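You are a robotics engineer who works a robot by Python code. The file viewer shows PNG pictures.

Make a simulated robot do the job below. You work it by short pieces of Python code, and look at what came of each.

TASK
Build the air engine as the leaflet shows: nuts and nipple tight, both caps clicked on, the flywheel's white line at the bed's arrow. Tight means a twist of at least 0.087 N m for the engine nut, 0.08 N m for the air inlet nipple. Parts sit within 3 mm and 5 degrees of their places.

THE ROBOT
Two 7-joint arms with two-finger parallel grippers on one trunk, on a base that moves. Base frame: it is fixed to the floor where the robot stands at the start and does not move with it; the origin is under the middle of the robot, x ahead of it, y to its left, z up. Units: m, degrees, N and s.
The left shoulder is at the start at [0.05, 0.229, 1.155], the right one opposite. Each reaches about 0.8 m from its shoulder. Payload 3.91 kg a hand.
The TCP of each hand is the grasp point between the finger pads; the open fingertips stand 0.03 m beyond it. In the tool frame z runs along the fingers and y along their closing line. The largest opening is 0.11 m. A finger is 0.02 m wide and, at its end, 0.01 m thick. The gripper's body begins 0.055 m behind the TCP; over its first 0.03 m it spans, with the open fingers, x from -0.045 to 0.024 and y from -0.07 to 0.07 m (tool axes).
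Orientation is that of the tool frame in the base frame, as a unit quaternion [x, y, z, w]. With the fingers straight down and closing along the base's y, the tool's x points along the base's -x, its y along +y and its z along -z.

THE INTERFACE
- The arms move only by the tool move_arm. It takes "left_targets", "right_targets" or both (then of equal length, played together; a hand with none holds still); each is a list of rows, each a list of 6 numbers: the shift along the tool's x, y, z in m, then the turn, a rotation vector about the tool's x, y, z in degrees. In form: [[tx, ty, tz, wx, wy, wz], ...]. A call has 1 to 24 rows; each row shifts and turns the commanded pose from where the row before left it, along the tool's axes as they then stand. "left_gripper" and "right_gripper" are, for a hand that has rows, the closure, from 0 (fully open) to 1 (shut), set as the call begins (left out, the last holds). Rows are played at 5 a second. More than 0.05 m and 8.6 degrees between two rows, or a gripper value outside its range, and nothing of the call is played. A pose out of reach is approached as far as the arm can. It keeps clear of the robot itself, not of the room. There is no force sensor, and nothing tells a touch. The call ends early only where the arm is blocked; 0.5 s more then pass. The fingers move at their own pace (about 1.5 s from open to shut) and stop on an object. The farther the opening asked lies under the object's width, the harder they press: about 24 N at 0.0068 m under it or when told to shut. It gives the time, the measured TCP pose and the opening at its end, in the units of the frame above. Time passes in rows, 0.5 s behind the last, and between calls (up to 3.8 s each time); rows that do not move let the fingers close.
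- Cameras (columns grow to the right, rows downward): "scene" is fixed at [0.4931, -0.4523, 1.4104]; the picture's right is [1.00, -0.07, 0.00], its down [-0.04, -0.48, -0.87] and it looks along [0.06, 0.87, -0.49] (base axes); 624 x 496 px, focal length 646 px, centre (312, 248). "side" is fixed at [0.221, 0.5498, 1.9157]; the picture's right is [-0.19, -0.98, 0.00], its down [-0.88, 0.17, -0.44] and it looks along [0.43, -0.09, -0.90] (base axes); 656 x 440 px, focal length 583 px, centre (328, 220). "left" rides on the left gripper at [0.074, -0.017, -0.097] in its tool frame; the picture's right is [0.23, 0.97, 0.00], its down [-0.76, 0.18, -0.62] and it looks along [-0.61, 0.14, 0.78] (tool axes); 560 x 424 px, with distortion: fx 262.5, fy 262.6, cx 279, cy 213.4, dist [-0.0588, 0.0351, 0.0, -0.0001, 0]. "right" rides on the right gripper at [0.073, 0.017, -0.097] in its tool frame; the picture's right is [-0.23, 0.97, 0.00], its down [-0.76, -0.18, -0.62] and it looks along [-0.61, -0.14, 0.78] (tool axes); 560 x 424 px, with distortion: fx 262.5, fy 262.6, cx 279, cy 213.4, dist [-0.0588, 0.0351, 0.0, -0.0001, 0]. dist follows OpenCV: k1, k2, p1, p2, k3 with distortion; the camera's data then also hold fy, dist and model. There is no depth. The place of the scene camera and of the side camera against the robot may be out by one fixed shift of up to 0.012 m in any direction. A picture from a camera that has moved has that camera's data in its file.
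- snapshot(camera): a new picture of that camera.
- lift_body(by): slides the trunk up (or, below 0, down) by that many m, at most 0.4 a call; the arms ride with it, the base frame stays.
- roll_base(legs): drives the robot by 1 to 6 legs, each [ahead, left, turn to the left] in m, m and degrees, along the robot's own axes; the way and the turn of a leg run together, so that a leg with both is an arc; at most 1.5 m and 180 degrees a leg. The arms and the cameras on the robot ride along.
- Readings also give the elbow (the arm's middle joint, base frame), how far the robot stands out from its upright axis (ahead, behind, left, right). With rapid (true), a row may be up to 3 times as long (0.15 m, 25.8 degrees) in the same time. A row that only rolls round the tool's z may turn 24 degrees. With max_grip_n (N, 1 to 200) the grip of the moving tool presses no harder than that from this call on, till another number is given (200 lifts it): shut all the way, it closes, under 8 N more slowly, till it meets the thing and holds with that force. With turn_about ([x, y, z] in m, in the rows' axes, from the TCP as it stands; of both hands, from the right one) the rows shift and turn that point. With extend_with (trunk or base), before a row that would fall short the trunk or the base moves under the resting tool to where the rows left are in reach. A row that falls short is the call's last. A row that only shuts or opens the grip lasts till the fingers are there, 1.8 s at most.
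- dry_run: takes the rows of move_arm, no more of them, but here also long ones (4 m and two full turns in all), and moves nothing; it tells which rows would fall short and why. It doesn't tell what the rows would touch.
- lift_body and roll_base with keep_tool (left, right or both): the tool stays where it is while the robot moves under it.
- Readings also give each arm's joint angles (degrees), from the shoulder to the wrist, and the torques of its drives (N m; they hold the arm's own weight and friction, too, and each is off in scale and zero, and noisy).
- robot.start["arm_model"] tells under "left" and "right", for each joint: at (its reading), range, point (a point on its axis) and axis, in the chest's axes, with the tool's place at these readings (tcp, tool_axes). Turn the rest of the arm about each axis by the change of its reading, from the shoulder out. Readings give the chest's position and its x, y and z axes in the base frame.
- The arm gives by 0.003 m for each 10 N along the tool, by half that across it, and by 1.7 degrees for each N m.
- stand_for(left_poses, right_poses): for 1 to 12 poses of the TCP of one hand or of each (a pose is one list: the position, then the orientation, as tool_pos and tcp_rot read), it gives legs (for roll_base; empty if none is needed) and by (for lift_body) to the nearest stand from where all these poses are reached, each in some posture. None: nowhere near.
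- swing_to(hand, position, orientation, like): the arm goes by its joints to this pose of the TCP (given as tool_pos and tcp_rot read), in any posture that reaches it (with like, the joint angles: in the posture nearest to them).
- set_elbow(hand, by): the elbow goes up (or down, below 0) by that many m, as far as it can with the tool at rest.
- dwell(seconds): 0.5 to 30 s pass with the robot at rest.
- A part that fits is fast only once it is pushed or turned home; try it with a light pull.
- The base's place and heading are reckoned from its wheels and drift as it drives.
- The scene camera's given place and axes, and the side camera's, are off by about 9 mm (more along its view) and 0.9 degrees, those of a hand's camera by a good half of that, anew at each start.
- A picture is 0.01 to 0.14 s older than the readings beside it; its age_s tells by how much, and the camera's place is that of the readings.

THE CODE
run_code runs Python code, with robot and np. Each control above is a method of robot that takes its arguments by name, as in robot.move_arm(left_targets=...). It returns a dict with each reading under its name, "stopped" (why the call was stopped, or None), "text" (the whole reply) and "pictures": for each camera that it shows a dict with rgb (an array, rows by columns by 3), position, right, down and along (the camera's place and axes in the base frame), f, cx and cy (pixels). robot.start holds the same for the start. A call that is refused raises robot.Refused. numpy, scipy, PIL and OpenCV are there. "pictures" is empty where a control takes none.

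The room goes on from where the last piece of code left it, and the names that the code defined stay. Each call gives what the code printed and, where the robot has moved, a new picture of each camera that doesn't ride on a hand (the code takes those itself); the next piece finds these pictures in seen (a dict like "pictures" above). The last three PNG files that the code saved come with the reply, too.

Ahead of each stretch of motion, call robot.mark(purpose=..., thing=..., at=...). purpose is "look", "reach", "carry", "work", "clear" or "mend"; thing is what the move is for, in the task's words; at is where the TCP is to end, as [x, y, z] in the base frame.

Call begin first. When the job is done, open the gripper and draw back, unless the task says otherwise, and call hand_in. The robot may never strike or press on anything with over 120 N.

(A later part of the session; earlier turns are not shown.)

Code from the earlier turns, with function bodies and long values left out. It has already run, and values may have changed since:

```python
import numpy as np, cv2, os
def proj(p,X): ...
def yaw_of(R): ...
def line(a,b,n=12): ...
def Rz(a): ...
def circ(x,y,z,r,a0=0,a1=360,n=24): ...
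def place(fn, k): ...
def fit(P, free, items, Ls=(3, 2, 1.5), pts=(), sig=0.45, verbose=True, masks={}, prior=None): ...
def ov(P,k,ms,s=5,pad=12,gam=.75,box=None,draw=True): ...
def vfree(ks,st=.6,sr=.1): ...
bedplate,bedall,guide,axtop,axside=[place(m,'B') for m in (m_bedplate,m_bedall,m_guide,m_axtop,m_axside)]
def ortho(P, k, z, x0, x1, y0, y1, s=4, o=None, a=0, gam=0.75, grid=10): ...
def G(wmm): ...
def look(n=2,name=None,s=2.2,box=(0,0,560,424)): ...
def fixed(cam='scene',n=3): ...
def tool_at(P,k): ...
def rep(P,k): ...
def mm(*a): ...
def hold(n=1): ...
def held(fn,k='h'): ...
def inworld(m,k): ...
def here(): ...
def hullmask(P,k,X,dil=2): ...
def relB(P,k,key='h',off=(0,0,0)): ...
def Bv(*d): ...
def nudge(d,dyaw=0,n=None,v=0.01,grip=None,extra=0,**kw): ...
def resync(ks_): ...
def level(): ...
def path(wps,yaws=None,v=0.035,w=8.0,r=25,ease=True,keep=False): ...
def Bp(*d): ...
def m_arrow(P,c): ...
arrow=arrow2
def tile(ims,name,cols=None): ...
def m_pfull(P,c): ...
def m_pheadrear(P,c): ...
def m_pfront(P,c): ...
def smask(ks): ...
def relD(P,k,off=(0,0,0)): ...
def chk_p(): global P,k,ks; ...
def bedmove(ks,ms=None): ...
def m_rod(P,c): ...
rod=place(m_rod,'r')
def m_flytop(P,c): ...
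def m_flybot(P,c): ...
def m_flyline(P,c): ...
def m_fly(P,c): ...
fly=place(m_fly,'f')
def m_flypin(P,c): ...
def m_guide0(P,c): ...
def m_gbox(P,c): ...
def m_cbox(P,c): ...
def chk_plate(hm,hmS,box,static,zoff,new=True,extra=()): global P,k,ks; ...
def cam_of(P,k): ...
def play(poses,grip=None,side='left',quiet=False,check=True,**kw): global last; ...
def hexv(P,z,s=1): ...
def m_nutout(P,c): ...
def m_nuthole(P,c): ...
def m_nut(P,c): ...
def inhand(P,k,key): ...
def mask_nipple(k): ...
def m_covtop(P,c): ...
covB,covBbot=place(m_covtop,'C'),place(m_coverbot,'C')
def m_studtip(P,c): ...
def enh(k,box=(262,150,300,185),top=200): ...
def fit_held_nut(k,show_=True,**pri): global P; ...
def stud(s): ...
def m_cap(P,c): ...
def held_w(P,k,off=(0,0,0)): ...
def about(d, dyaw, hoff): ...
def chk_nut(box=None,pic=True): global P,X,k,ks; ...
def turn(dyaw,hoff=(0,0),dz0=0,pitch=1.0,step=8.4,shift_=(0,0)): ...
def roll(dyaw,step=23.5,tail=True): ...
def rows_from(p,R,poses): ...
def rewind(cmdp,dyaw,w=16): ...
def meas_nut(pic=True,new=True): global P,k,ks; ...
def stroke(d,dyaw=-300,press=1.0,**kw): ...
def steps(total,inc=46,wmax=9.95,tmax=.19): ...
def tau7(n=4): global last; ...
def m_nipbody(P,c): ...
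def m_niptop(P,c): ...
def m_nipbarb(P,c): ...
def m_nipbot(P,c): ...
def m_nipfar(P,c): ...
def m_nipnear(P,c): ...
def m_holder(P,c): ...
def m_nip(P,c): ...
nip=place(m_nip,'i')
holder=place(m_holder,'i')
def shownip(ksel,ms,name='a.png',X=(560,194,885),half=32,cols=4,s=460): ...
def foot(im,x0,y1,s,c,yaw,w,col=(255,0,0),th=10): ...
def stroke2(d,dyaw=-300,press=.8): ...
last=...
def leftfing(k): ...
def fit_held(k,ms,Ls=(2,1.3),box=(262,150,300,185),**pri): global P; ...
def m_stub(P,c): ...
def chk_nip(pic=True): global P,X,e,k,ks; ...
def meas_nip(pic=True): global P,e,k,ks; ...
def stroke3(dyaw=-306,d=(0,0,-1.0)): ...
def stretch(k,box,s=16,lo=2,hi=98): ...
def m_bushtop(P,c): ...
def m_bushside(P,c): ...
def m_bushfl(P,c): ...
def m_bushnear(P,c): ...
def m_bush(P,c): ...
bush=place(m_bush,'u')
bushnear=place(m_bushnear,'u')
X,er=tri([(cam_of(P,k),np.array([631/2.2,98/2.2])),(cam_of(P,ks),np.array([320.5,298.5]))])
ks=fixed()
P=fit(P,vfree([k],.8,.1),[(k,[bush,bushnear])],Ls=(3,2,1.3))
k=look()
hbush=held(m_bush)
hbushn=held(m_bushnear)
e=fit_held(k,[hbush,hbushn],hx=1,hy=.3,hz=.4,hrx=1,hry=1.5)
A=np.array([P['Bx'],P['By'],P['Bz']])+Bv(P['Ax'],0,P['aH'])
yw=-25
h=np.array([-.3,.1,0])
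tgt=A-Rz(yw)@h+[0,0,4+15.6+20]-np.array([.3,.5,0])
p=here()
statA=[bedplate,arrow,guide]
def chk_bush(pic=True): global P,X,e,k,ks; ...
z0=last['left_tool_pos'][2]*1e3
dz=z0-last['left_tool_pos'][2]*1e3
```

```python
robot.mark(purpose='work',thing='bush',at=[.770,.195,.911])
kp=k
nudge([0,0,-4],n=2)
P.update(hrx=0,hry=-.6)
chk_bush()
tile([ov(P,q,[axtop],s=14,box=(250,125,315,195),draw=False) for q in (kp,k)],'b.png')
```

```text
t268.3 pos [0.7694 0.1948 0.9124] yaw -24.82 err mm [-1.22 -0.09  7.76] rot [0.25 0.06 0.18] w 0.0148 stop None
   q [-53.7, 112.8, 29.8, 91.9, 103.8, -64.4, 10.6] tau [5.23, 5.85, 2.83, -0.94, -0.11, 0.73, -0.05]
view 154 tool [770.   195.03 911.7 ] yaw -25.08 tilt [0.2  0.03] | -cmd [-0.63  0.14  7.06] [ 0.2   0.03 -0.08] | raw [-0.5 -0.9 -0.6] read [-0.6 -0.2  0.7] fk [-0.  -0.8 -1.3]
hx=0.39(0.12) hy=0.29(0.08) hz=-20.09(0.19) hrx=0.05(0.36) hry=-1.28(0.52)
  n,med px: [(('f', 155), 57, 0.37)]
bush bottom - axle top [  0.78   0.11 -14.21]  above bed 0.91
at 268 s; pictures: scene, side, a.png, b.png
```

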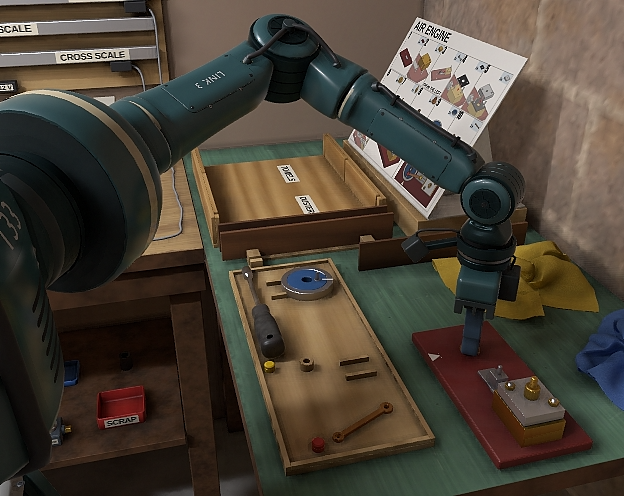

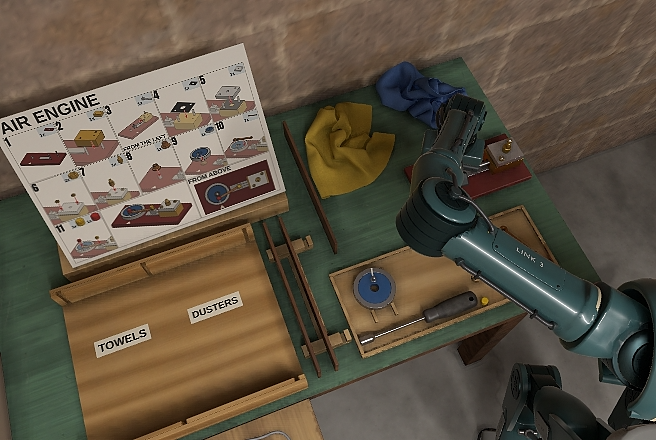

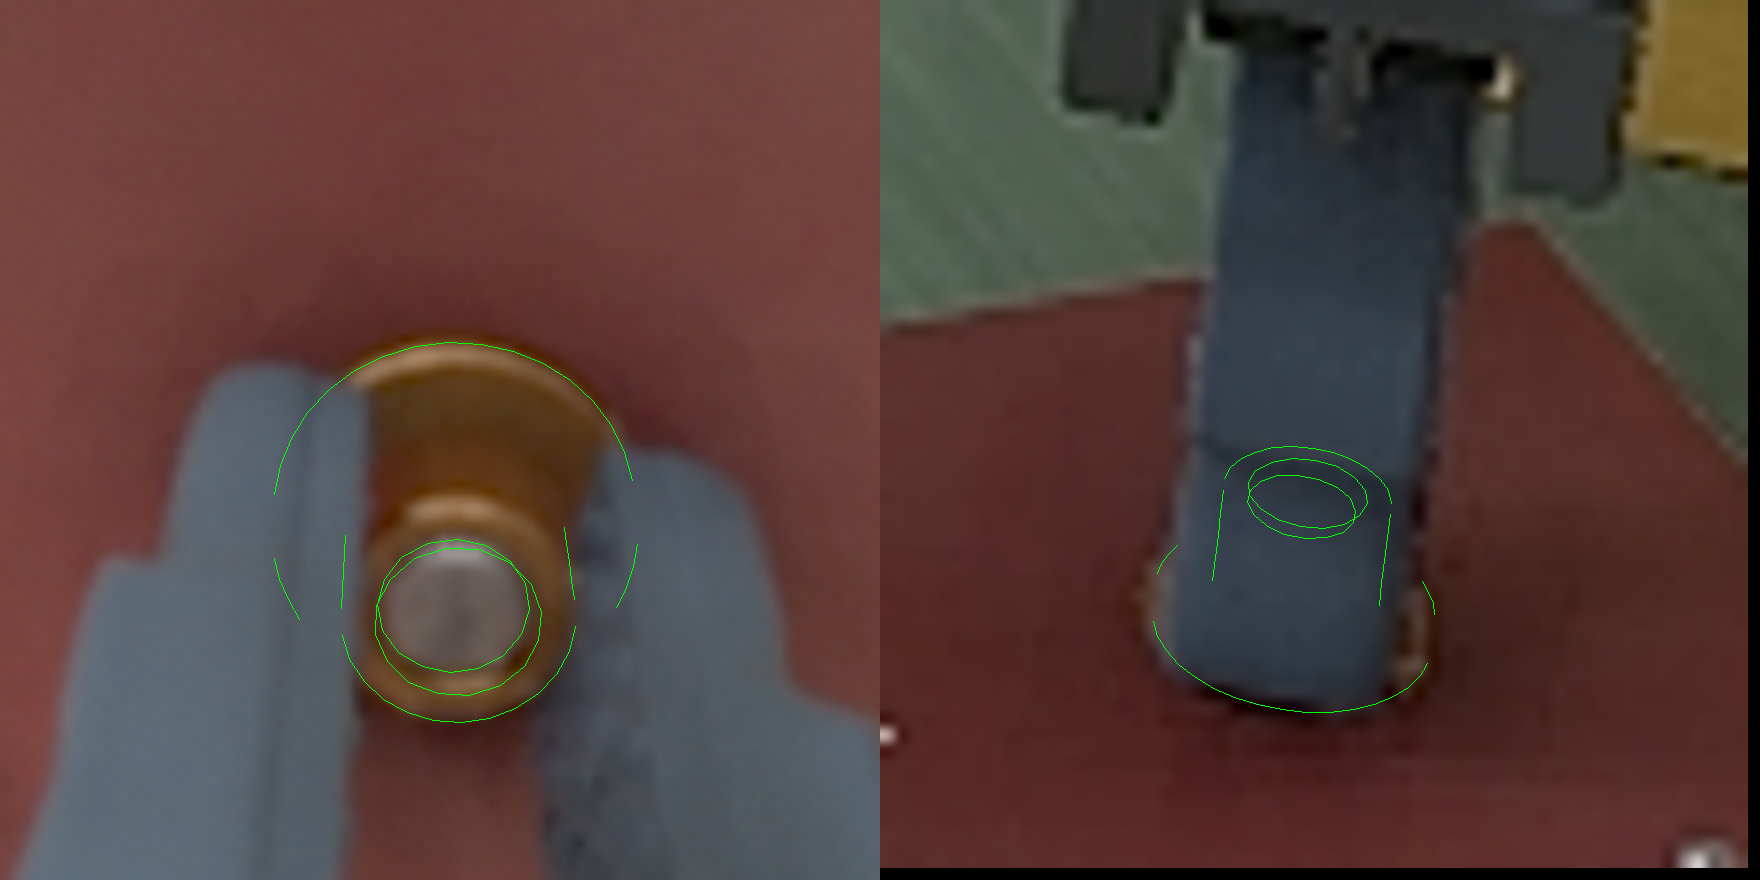

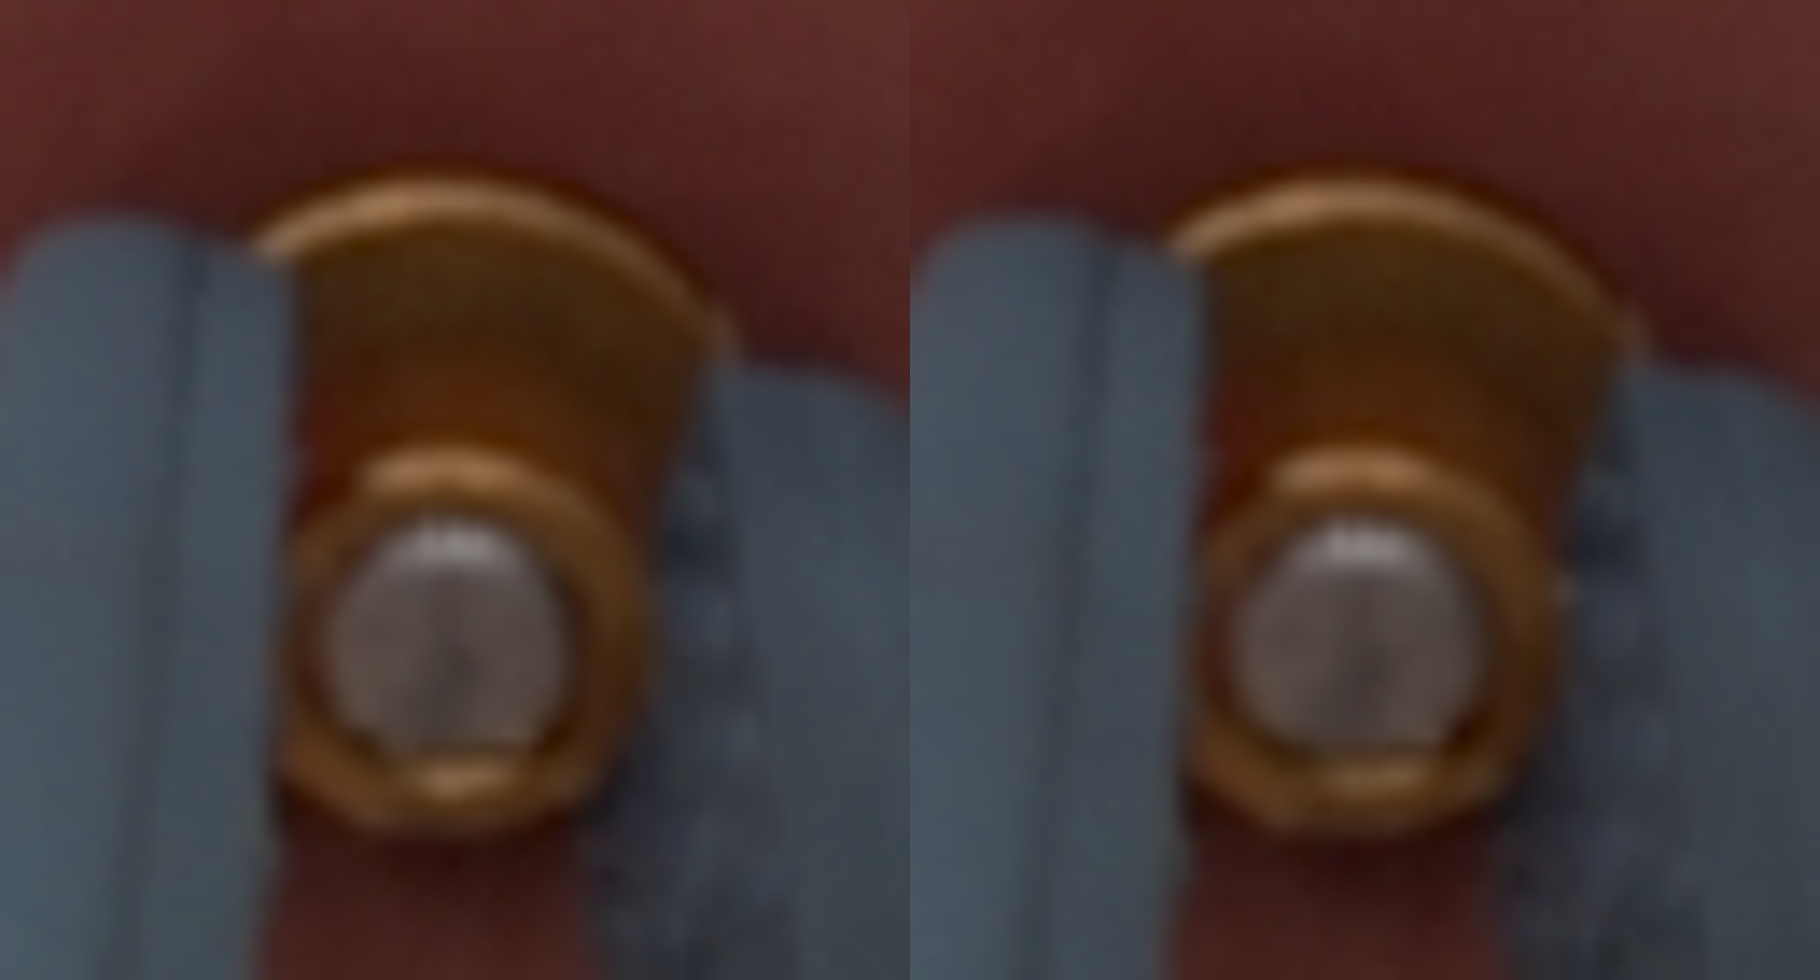

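```python
shownip([144,145,110,23,143,ks],[fly],X=(575,384,881),half=52,cols=3,s=620)
```

```text
at 268 s; pictures: a.png
```

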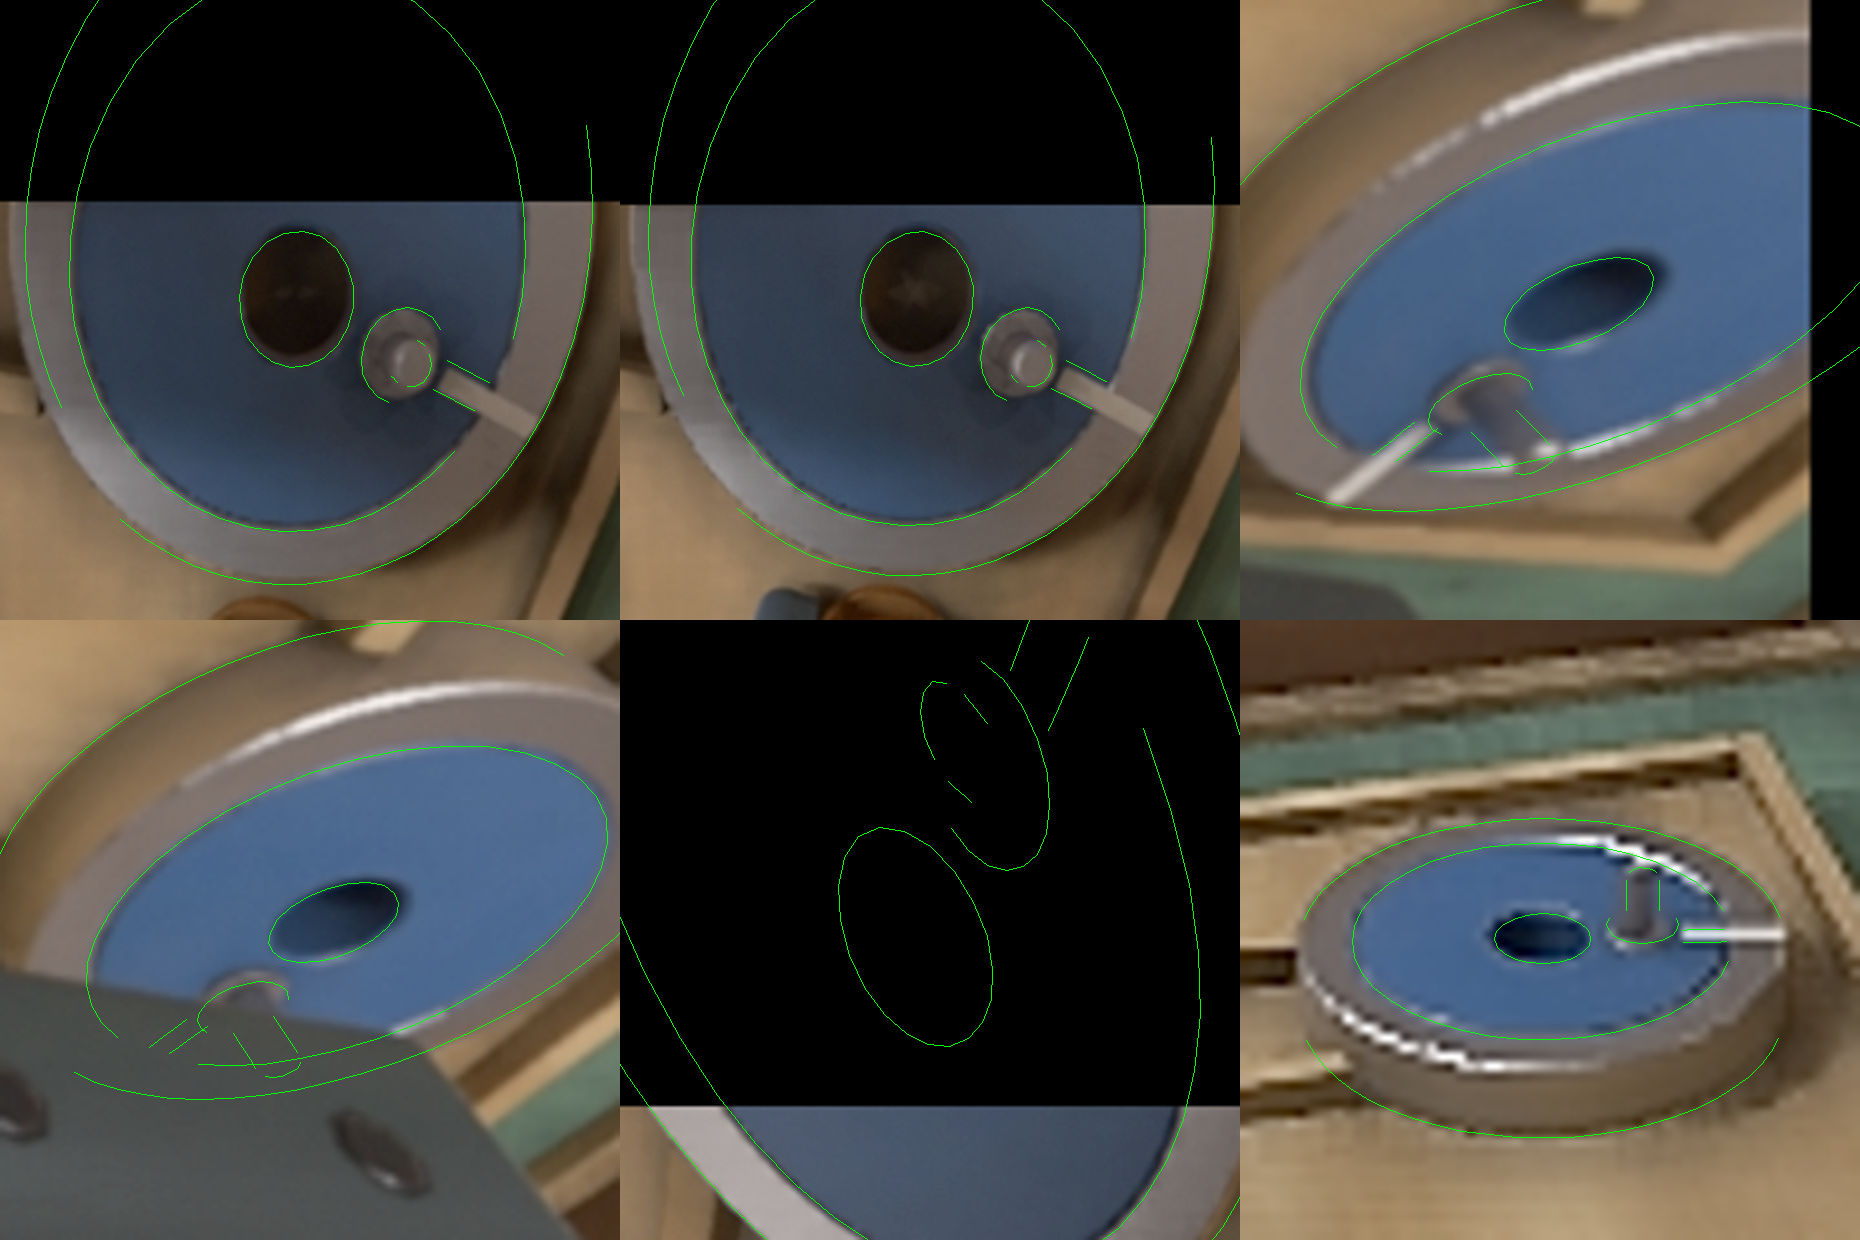

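```python
P.update(frx=0,fry=0,flw=1.6,fb=31,fcr=6,fcH=1.2,fr=16.2,fpr=3)
def m_flyline(P,c): return [line([24,s*P['flw'],0],[38,s*P['flw'],0],10) for s in(-1,1)]
def m_flytop2(P,c): return [circ(0,0,P['fbz'],P['fb'],15,345,n=36),circ(0,0,P['fbz'],P['fh'],n=20),circ(0,0,-.3,P['fR'],n=48)]
def m_flycol(P,c): return [circ(P['fr'],0,P['fcH'],P['fcr'],25,335,n=16),circ(P['fr'],0,P['fpH'],P['fpr']-.2,n=10)]
flyT=place(lambda P,c:m_flytop2(P,c)+m_flyline(P,c)+m_flycol(P,c),'f')
P=fit(P,dict(dict(fx=2,fy=2,fz=1.5,fa=3,frx=1,fry=1,fR=.3,fb=.5,fh=.4,fr=.7,fpr=.3,fpH=1.5,fH=1,flw=.3,fcr=.4,fcH=.8),**vfree([143,144,145,110,23],.4,.06)),
  [(q,[flyT,bush,bushnear]) for q in(144,145)]+[(143,[flyT,bush,rod,holder])]+[(q,[fly]) for q in (110,23,ks)]+[(110,[nip,rod])],Ls=(3,2,1.3),verbose=False)
print({a:round(float(P[a]),2) for a in 'fx fy fz fa frx fry fR fb fh fr fpr fpH fH flw fcr fcH'.split()})
tile([ov(P,144,[flyT],s=5,box=(195,0,400,130)),ov(P,110,[fly],s=8,box=(450,175,560,275))],'a.png')
shownip([ks,'side'],[fly],X=(575,384,881),half=75,cols=2,s=800,name='b.png')
```

```text
{'fx': 572.39, 'fy': 384.88, 'fz': 881.09, 'fa': -5.0, 'frx': 0.32, 'fry': -0.64, 'fR': 39.71, 'fb': 31.21, 'fh': 7.89, 'fr': 16.1, 'fpr': 3.16, 'fpH': 13.16, 'fH': 13.22, 'flw': 1.56, 'fcr': 5.48, 'fcH': 0.49}
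at 268 s; pictures: a.png, b.png
```

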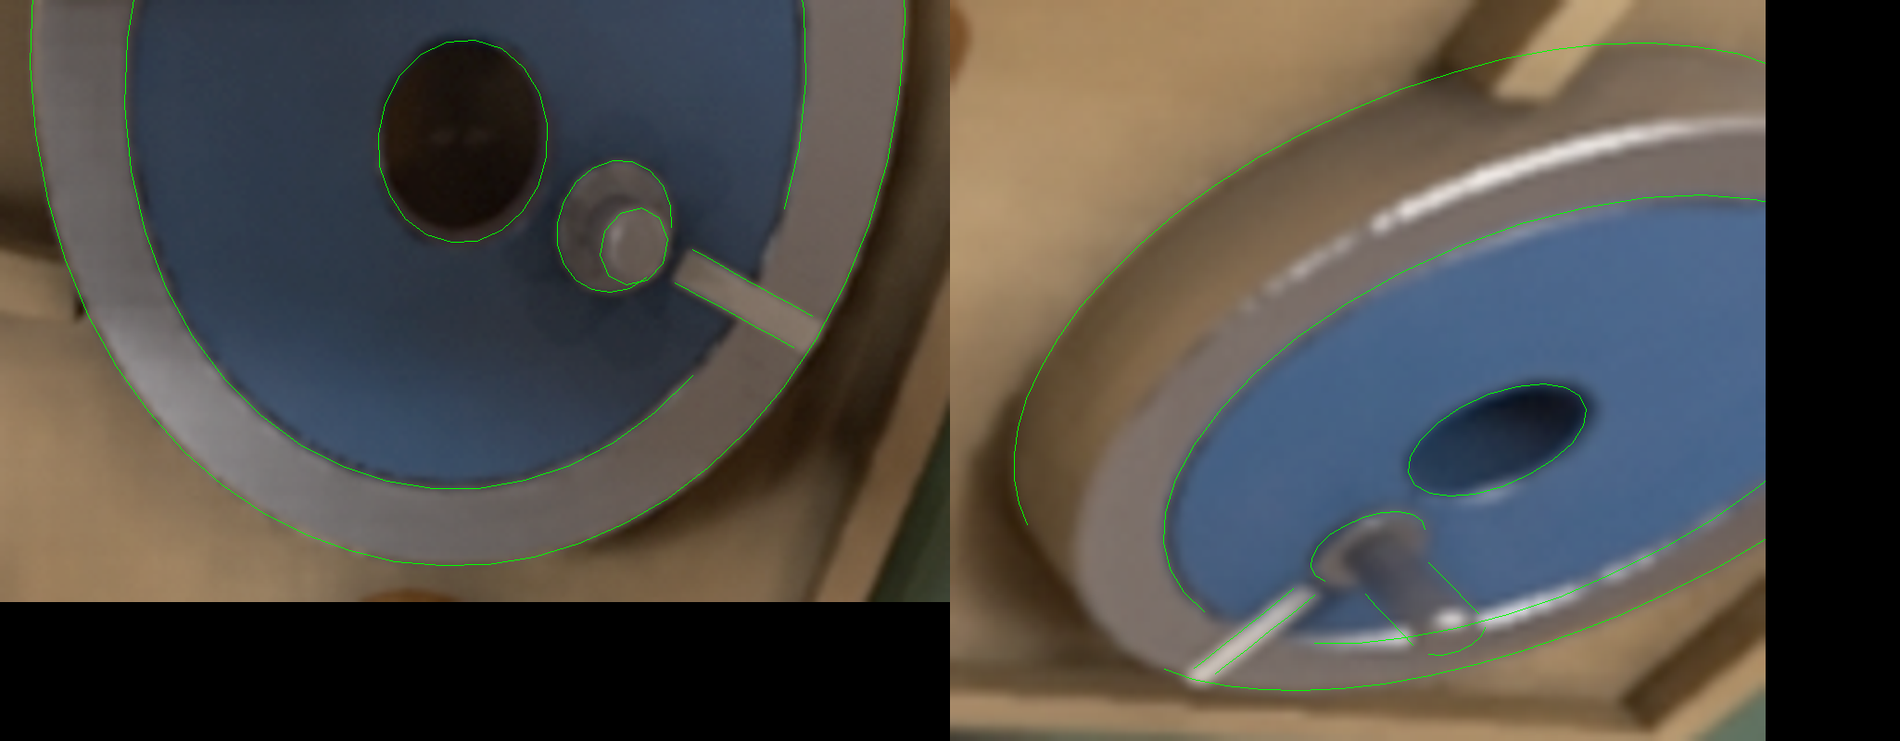

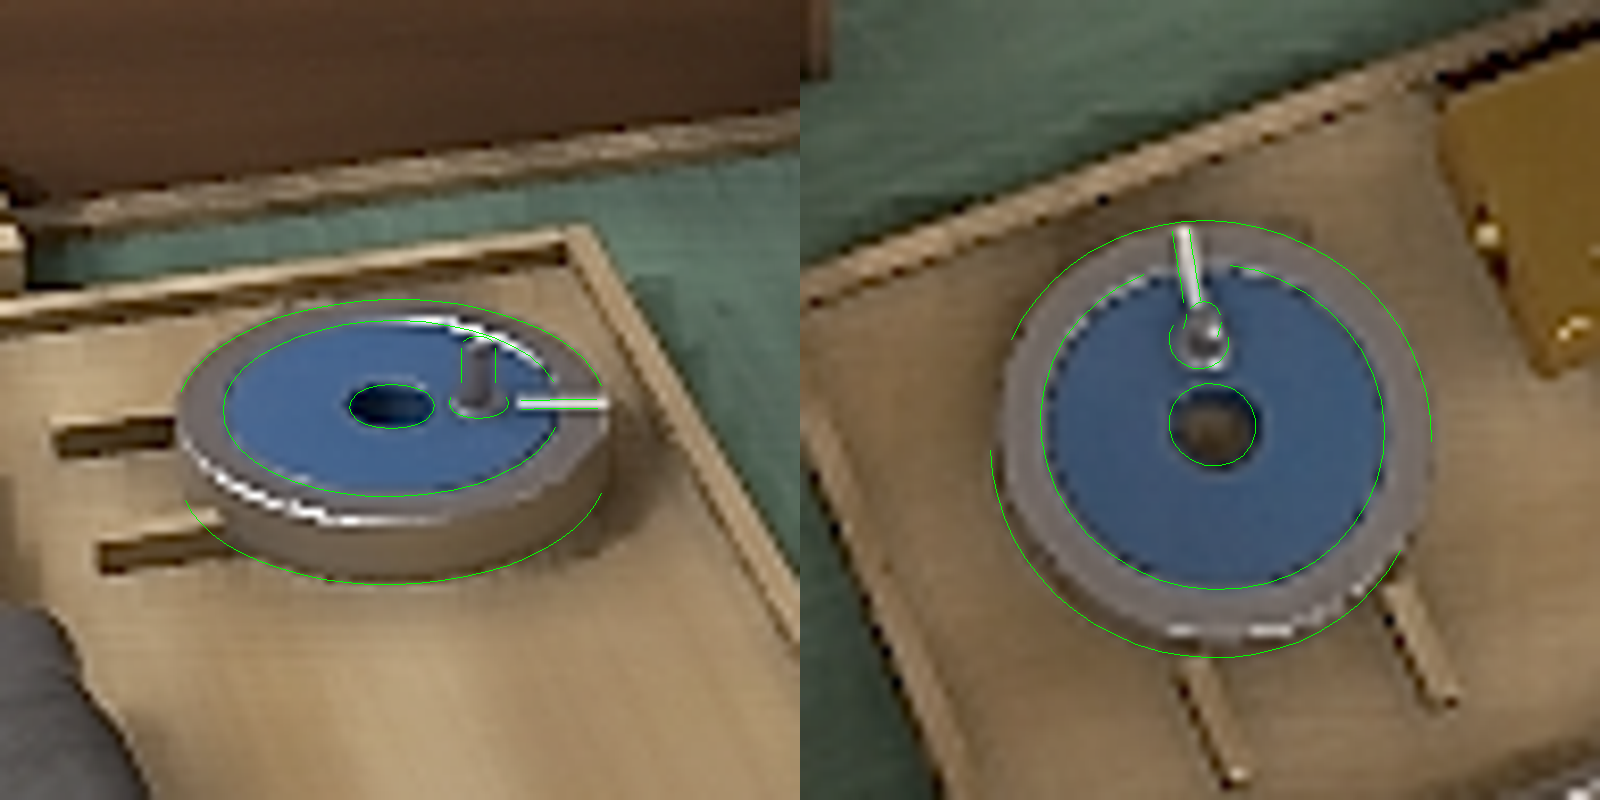

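```python
ims=[]
for q in (ks,'side',144):
    im=ortho(P,q,871,495,655,305,465,s=3.9)
    foot(im,495,465,3.9,(P['fx'],P['fy']),35,90); foot(im,495,465,3.9,(P['fx'],P['fy']),55,90,col=(0,255,0)); ims.append(im)
tile(ims,'a.png')
```

```text
at 268 s; pictures: a.png
```

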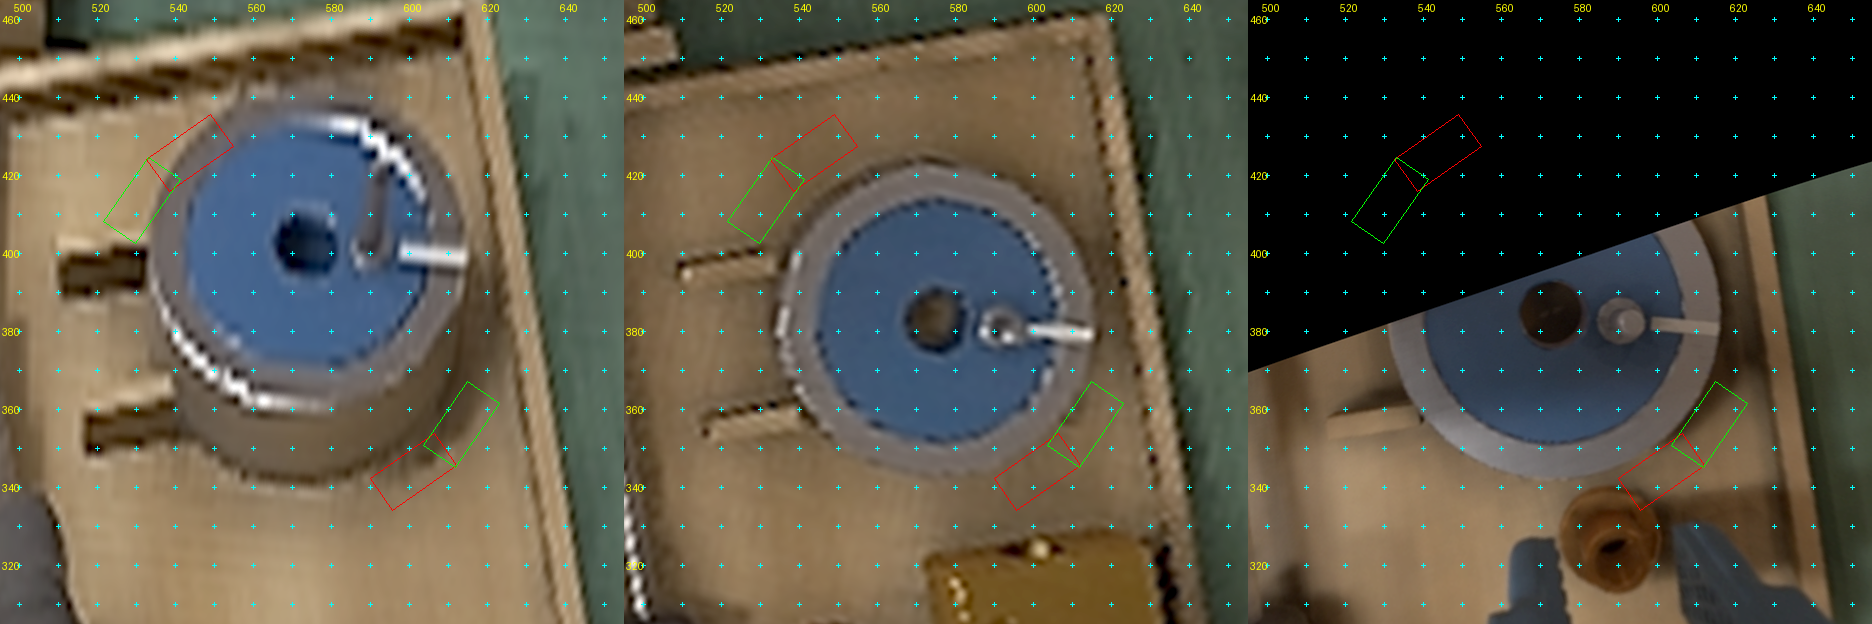

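```python
robot.mark(purpose='clear',thing='bush',at=[.770,.195,.95])
nudge([0,0,6],n=1,quiet=True)
play(hold(1),grip=G(24),quiet=True)
robot.mark(purpose='reach',thing='flywheel',at=[.5724,.3849,.9005])
p=here(); tgt=np.array([P['fx'],P['fy'],0])+[.8,.6,0]
play(path([[p[0],p[1],960],[tgt[0],tgt[1],960],[tgt[0],tgt[1],917]],40,r=20),grip=G(91))
k=look(name='b.png'); ks=fixed()
flyV=place(lambda P,c:m_flytop(P,c)+m_flybot(P,c)+m_flyline(P,c)+m_flypin(P,c),'f')
P=fit(P,vfree([k],.8,.1),[(k,[flyV])],Ls=(4,2,1.3)); rep(P,k); inhand(P,k,'f')
u,v=np.int32(proj(cam_of(P,ks),A*1e-3))
P.update(ux=A[0],uy=A[1],uz=P['Bz']+16)
P=fit(P,dict(ux=.2,uy=.2,uz=1.5),[(ks,[bush])],Ls=(2,1.3)); print('bush top above bed',P['uz']-P['Bz'])
tile([ov(P,k,[flyV],s=4.5,box=(180,60,390,260)),ov(P,ks,[bush],s=14,box=(u-30,v-30,u+32,v+32))],'a.png')
```

```text
t272.4 pos [0.5711 0.385  0.9189] yaw 39.99 err mm [-2.09 -0.48  1.9 ] rot [ 0.25 -0.03 -0.01] w 0.0916 stop None
   q [-50.9, 47.6, 65.6, 114.0, 68.6, -105.5, 45.4] tau [-0.14, 8.0, 4.84, 1.85, -0.05, 0.11, -0.05]
v156_0=-0.37(0.26) v156_1=-0.33(0.26) v156_2=-0.27(0.15) v156_3=0.02(0.09) v156_4=-0.03(0.09) v156_5=0.03(0.08)
  n,med px: [(156, 151, 0.18)]
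view 156 tool [571.6  383.84 919.08] yaw 40.02 tilt [0.27 0.01] | -cmd [-1.59 -1.64  2.08] [0.27 0.01 0.02] | raw [0.3 0.1 0.2] read [-0.5  1.2 -0.2] fk [ 0.3 -0.  -0.5]
f in hand [  1.16   0.15 -38.  ] angle -45.0
ux=770.16(0.14) uy=194.95(0.19) uz=891.04(0.23)
  n,med px: [('scene_79', 63, 0.35)]
bush top above bed 15.913677297165236
at 272 s; pictures: scene, side, b.png, a.png
```

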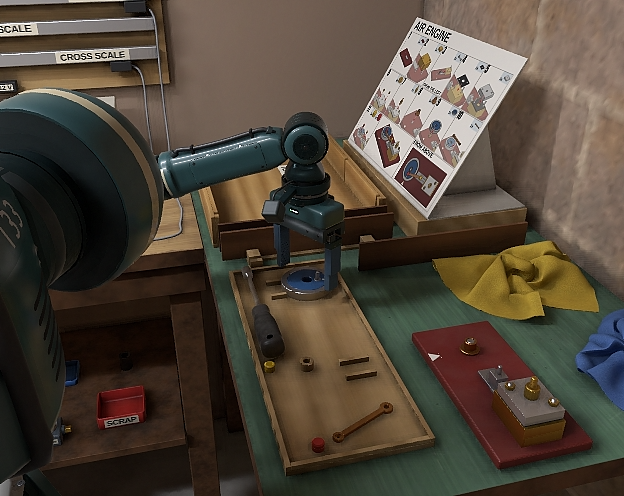

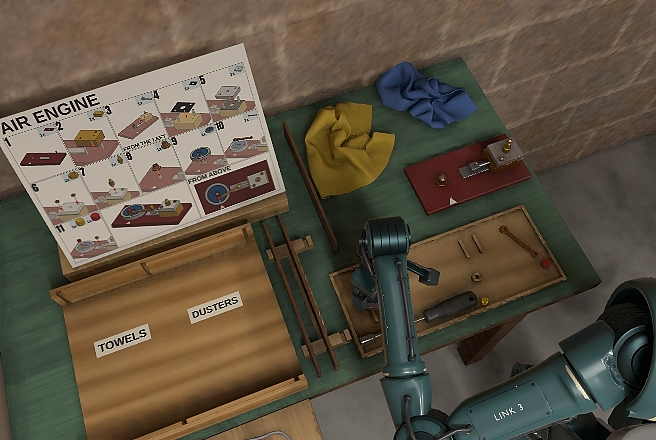

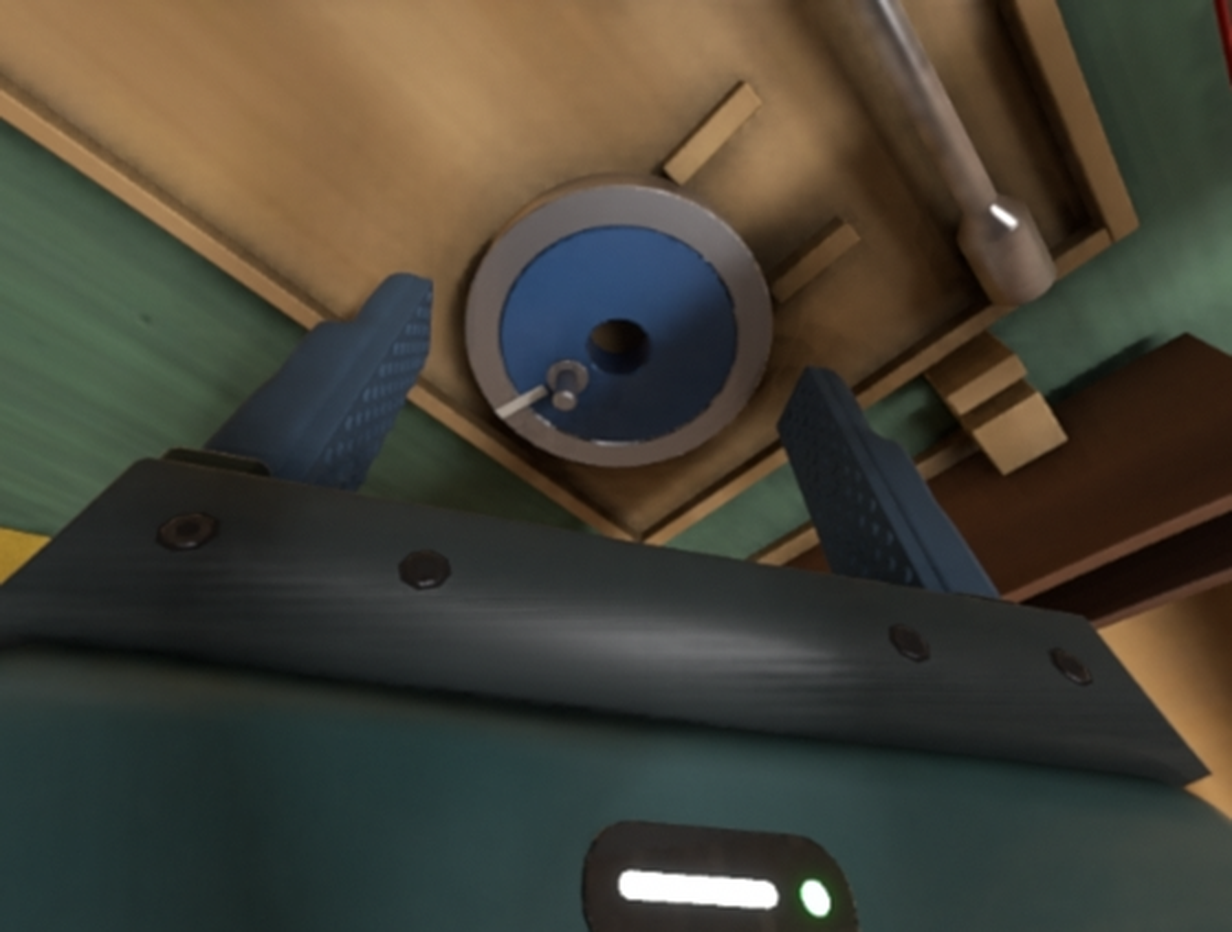

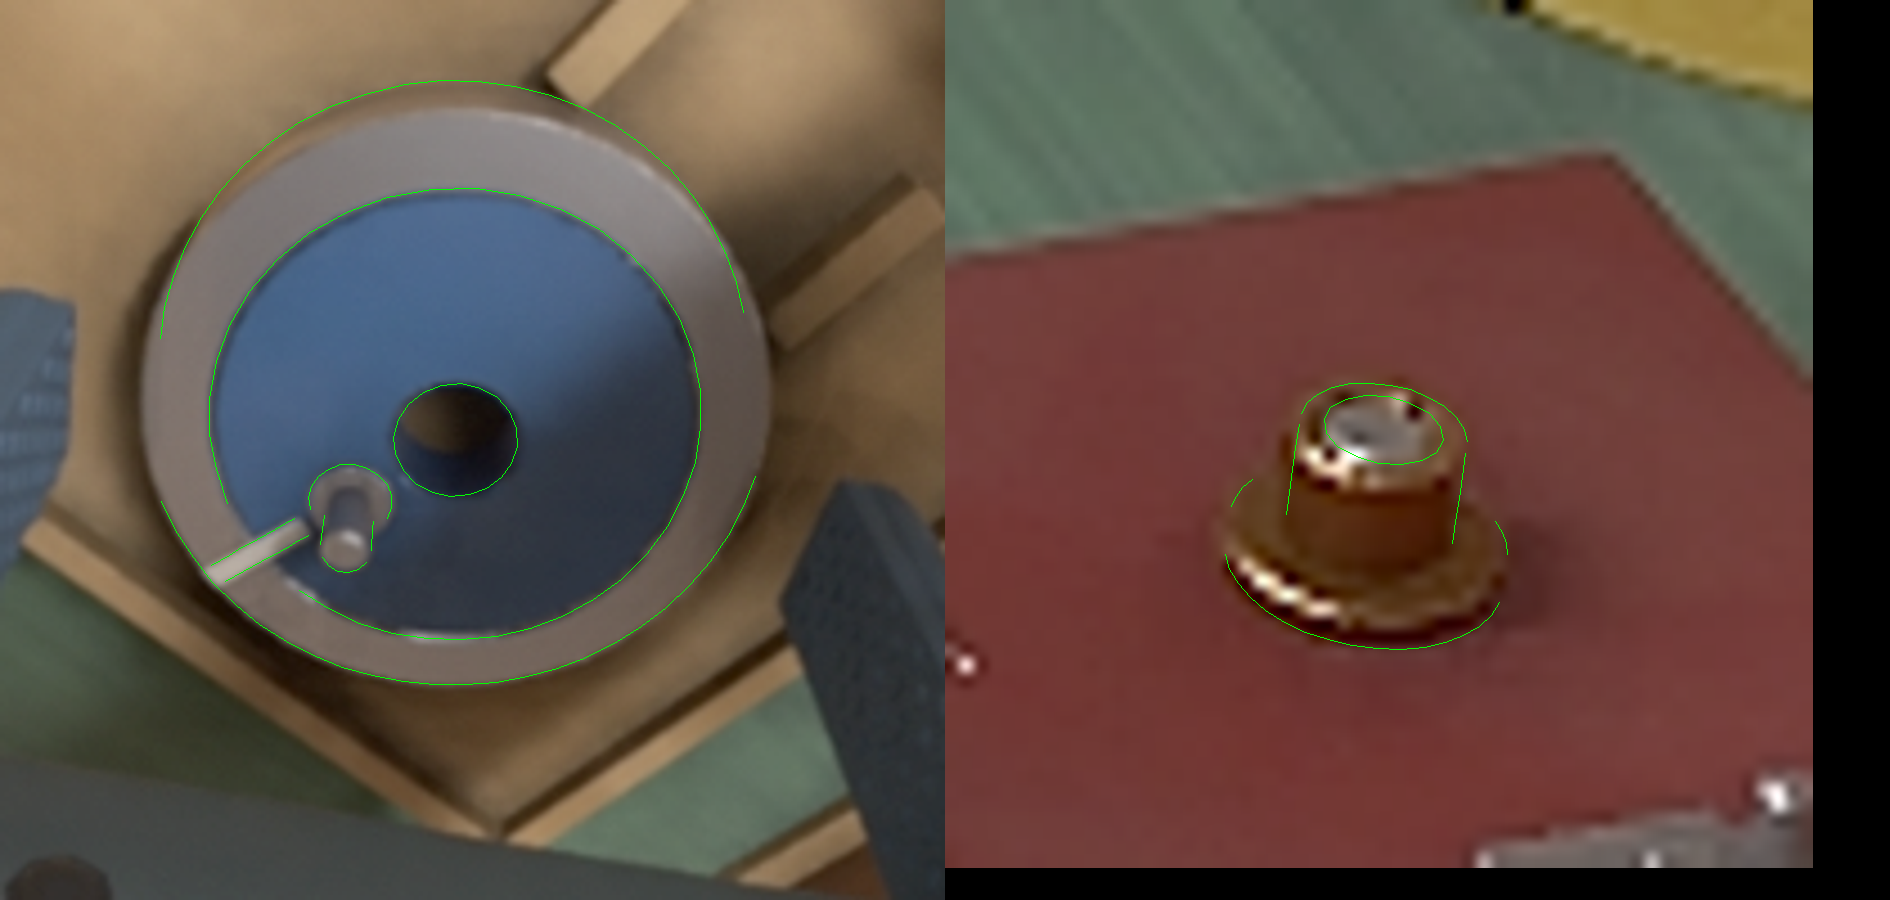

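```python
nudge([.4,.5,-17.8],n=3)
k=look()
P=fit(P,vfree([k],.8,.1),[(k,[flyV])],Ls=(3,2,1.3)); rep(P,k); d=inhand(P,k,'f'); k0=k
assert np.abs(d[:2]).max()<3 and abs(d[2]+19.7)<2.2
play(hold(1),grip=1.0)
k=look()
P.update(hx=d[0],hy=0,hz=d[2],ha=P['fa']-yaw_of(tool_at(P,k0)[1]),hrx=0,hry=0)
hfly=held(lambda P,c:m_flytop(P,c)+m_flybot(P,c)+m_flyline(P,c)+m_flypin(P,c))
def fit_fly(k,**pri):
    global P
    P=fit(P,pri or dict(hx=1,hy=.5,hz=.5,ha=2,hrx=.7,hry=1.5),[(('f',k),[hfly])],Ls=(2,1.3))
fit_fly(k)
tile([ov(P,('f',k),[hfly],s=4.5,box=(180,60,390,260))],'a.png')
```

```text
t273.4 pos [0.5739 0.3834 0.9005] yaw 39.99 err mm [ 0.31 -2.58  1.3 ] rot [ 0.25 -0.03 -0.01] w 0.0916 stop None
   q [-50.5, 46.8, 62.6, 113.1, 66.8, -102.8, 44.8] tau [-0.34, 7.18, 5.26, 2.28, -0.04, 0.12, -0.03]
v157_0=0.62(0.23) v157_1=0.09(0.23) v157_2=-0.66(0.13) v157_3=0.02(0.09) v157_4=-0.00(0.09) v157_5=0.08(0.08)
  n,med px: [(157, 147, 0.18)]
view 157 tool [572.42 383.74 900.73] yaw 39.93 tilt [0.29 0.  ] | -cmd [-1.17 -2.24  1.53] [ 0.29  0.   -0.07] | raw [-0.   0.2 -0.9] read [ 1.5 -0.3 -0.2] fk [ 0.5  0.2 -0.3]
f in hand [  0.64   0.82 -19.65] angle -44.9
t274.5 pos [0.5742 0.3838 0.9006] yaw 40.13 err mm [ 0.61 -2.18  1.4 ] rot [0.18 0.19 0.13] w 0.0797 stop None
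   q [-50.5, 47.0, 62.5, 112.7, 67.1, -102.9, 44.8] tau [-0.59, 7.89, 5.28, 2.26, 0.09, 0.01, -0.04]
hx=0.58(0.07) hy=-0.07(0.05) hz=-19.75(0.15) ha=-44.70(0.19) hrx=-0.19(0.22) hry=-0.78(0.21)
  n,med px: [(('f', 158), 150, 0.19)]
at 275 s; pictures: scene, side, a.png
```

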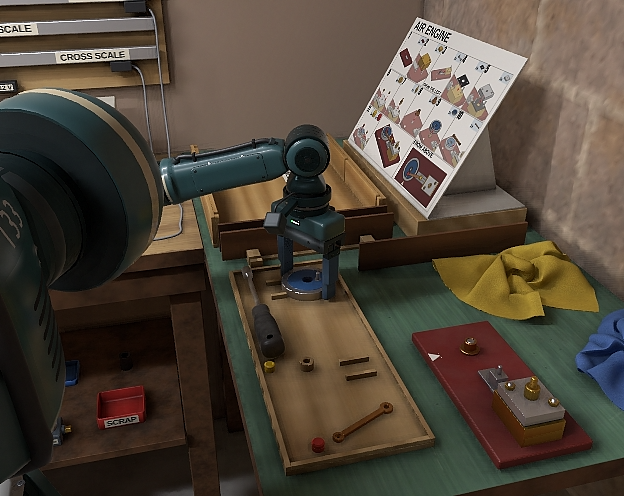

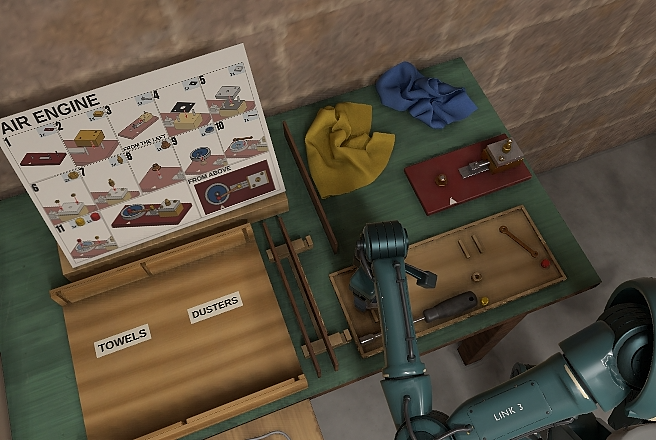

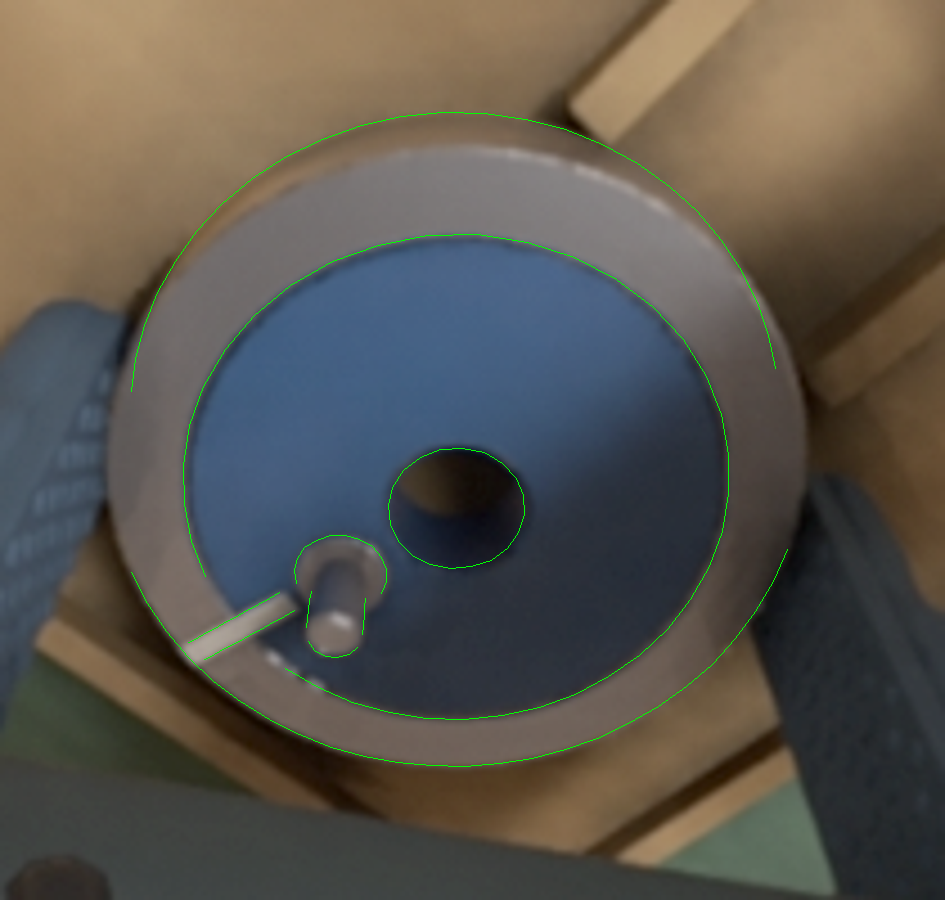

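```python
robot.mark(purpose='carry',thing='flywheel',at=[round(A[0]/1e3,4),round(A[1]/1e3,4),.912])
tilt0=(P['hrx'],P['hry'])
yw=P['Ba']-90-P['ha']; print(yw); h=np.array([P['hx'],P['hy'],0]); tgt=A-Rz(yw)@h+[.6,.2,0]; tgt[2]=931.5
p=here()
play(path([[p[0],p[1],955],[tgt[0],tgt[1],955],tgt],yw,r=20,w=7.5))
BT=np.array([A[0],A[1],891.1])
def chk_fly(pic=True):
    global P,k,ks,X
    k=look(); ks=fixed()
    fit_fly(k,hx=.5,hy=.3,hz=.5,ha=1,hrx=.5,hry=2)
    m=hullmask(P,k,np.concatenate([np.array([held_w(P,k,q) for q in circ(0,0,z,41.5)]) for z in(0,-14)]),2)
    P=fit(P,vfree([k],.6,.08),[(k,statA+[covB])],Ls=(3,2,1.3),masks={k:m}); rep(P,k)
    X=held_w(P,k,(0,0,-14)); pb,rv=relB(P,k); print('bore mouth - bush top',np.round(X-BT,2),' above bed',round(X[2]-P['Bz'],2),'rot in B',np.round(rv,2))
    u,v=np.int32(proj(cam_of(P,ks),(A+[0,0,5])*1e-3))
    if pic: tile([ov(P,k,statA+[covB,inworld(hfly,k)],s=2.4,box=(80,0,480,300),gam=.65),ov(P,ks,[inworld(hfly,k),bush,arrow],s=7.5,box=(u-55,v-48,u+55,v+48))],'a.png')
chk_fly()
```

```text
-126.29196499650018
t280.8 pos [0.7714 0.1955 0.9297] yaw -126.00 err mm [ 0.41 -0.13 -1.8 ] rot [-0.05  0.1   0.29] w 0.0797 stop None
   q [-52.3, 110.9, 32.9, 92.4, 102.6, -68.8, -90.4] tau [11.05, 8.1, 7.1, -2.07, -0.03, 0.11, 0.04]
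hx=0.89(0.08) hy=-0.17(0.05) hz=-19.91(0.17) ha=-44.64(0.19) hrx=-0.05(0.21) hry=-0.56(0.23)
  n,med px: [(('f', 159), 153, 0.22)]
v159_0=0.63(0.33) v159_1=0.06(0.35) v159_2=-0.06(0.43) v159_3=-0.00(0.07) v159_4=-0.01(0.07) v159_5=0.08(0.07)
  n,med px: [(159, 20, 0.26)]
view 159 tool [771.92 195.59 929.77] yaw -126.09 tilt [0.   0.05] | -cmd [ 0.92 -0.04 -1.73] [0.   0.05 0.2 ] | raw [-0.6  0.6 -0.1] read [-0.5 -0.1 -0.1] fk [ 0.4 -0.3 -1.3]
bore mouth - bush top [ 1.15 -0.14  4.76]  above bed 20.74 rot in B [  0.35  -0.47 -89.74]
at 281 s; pictures: scene, side, a.png
```

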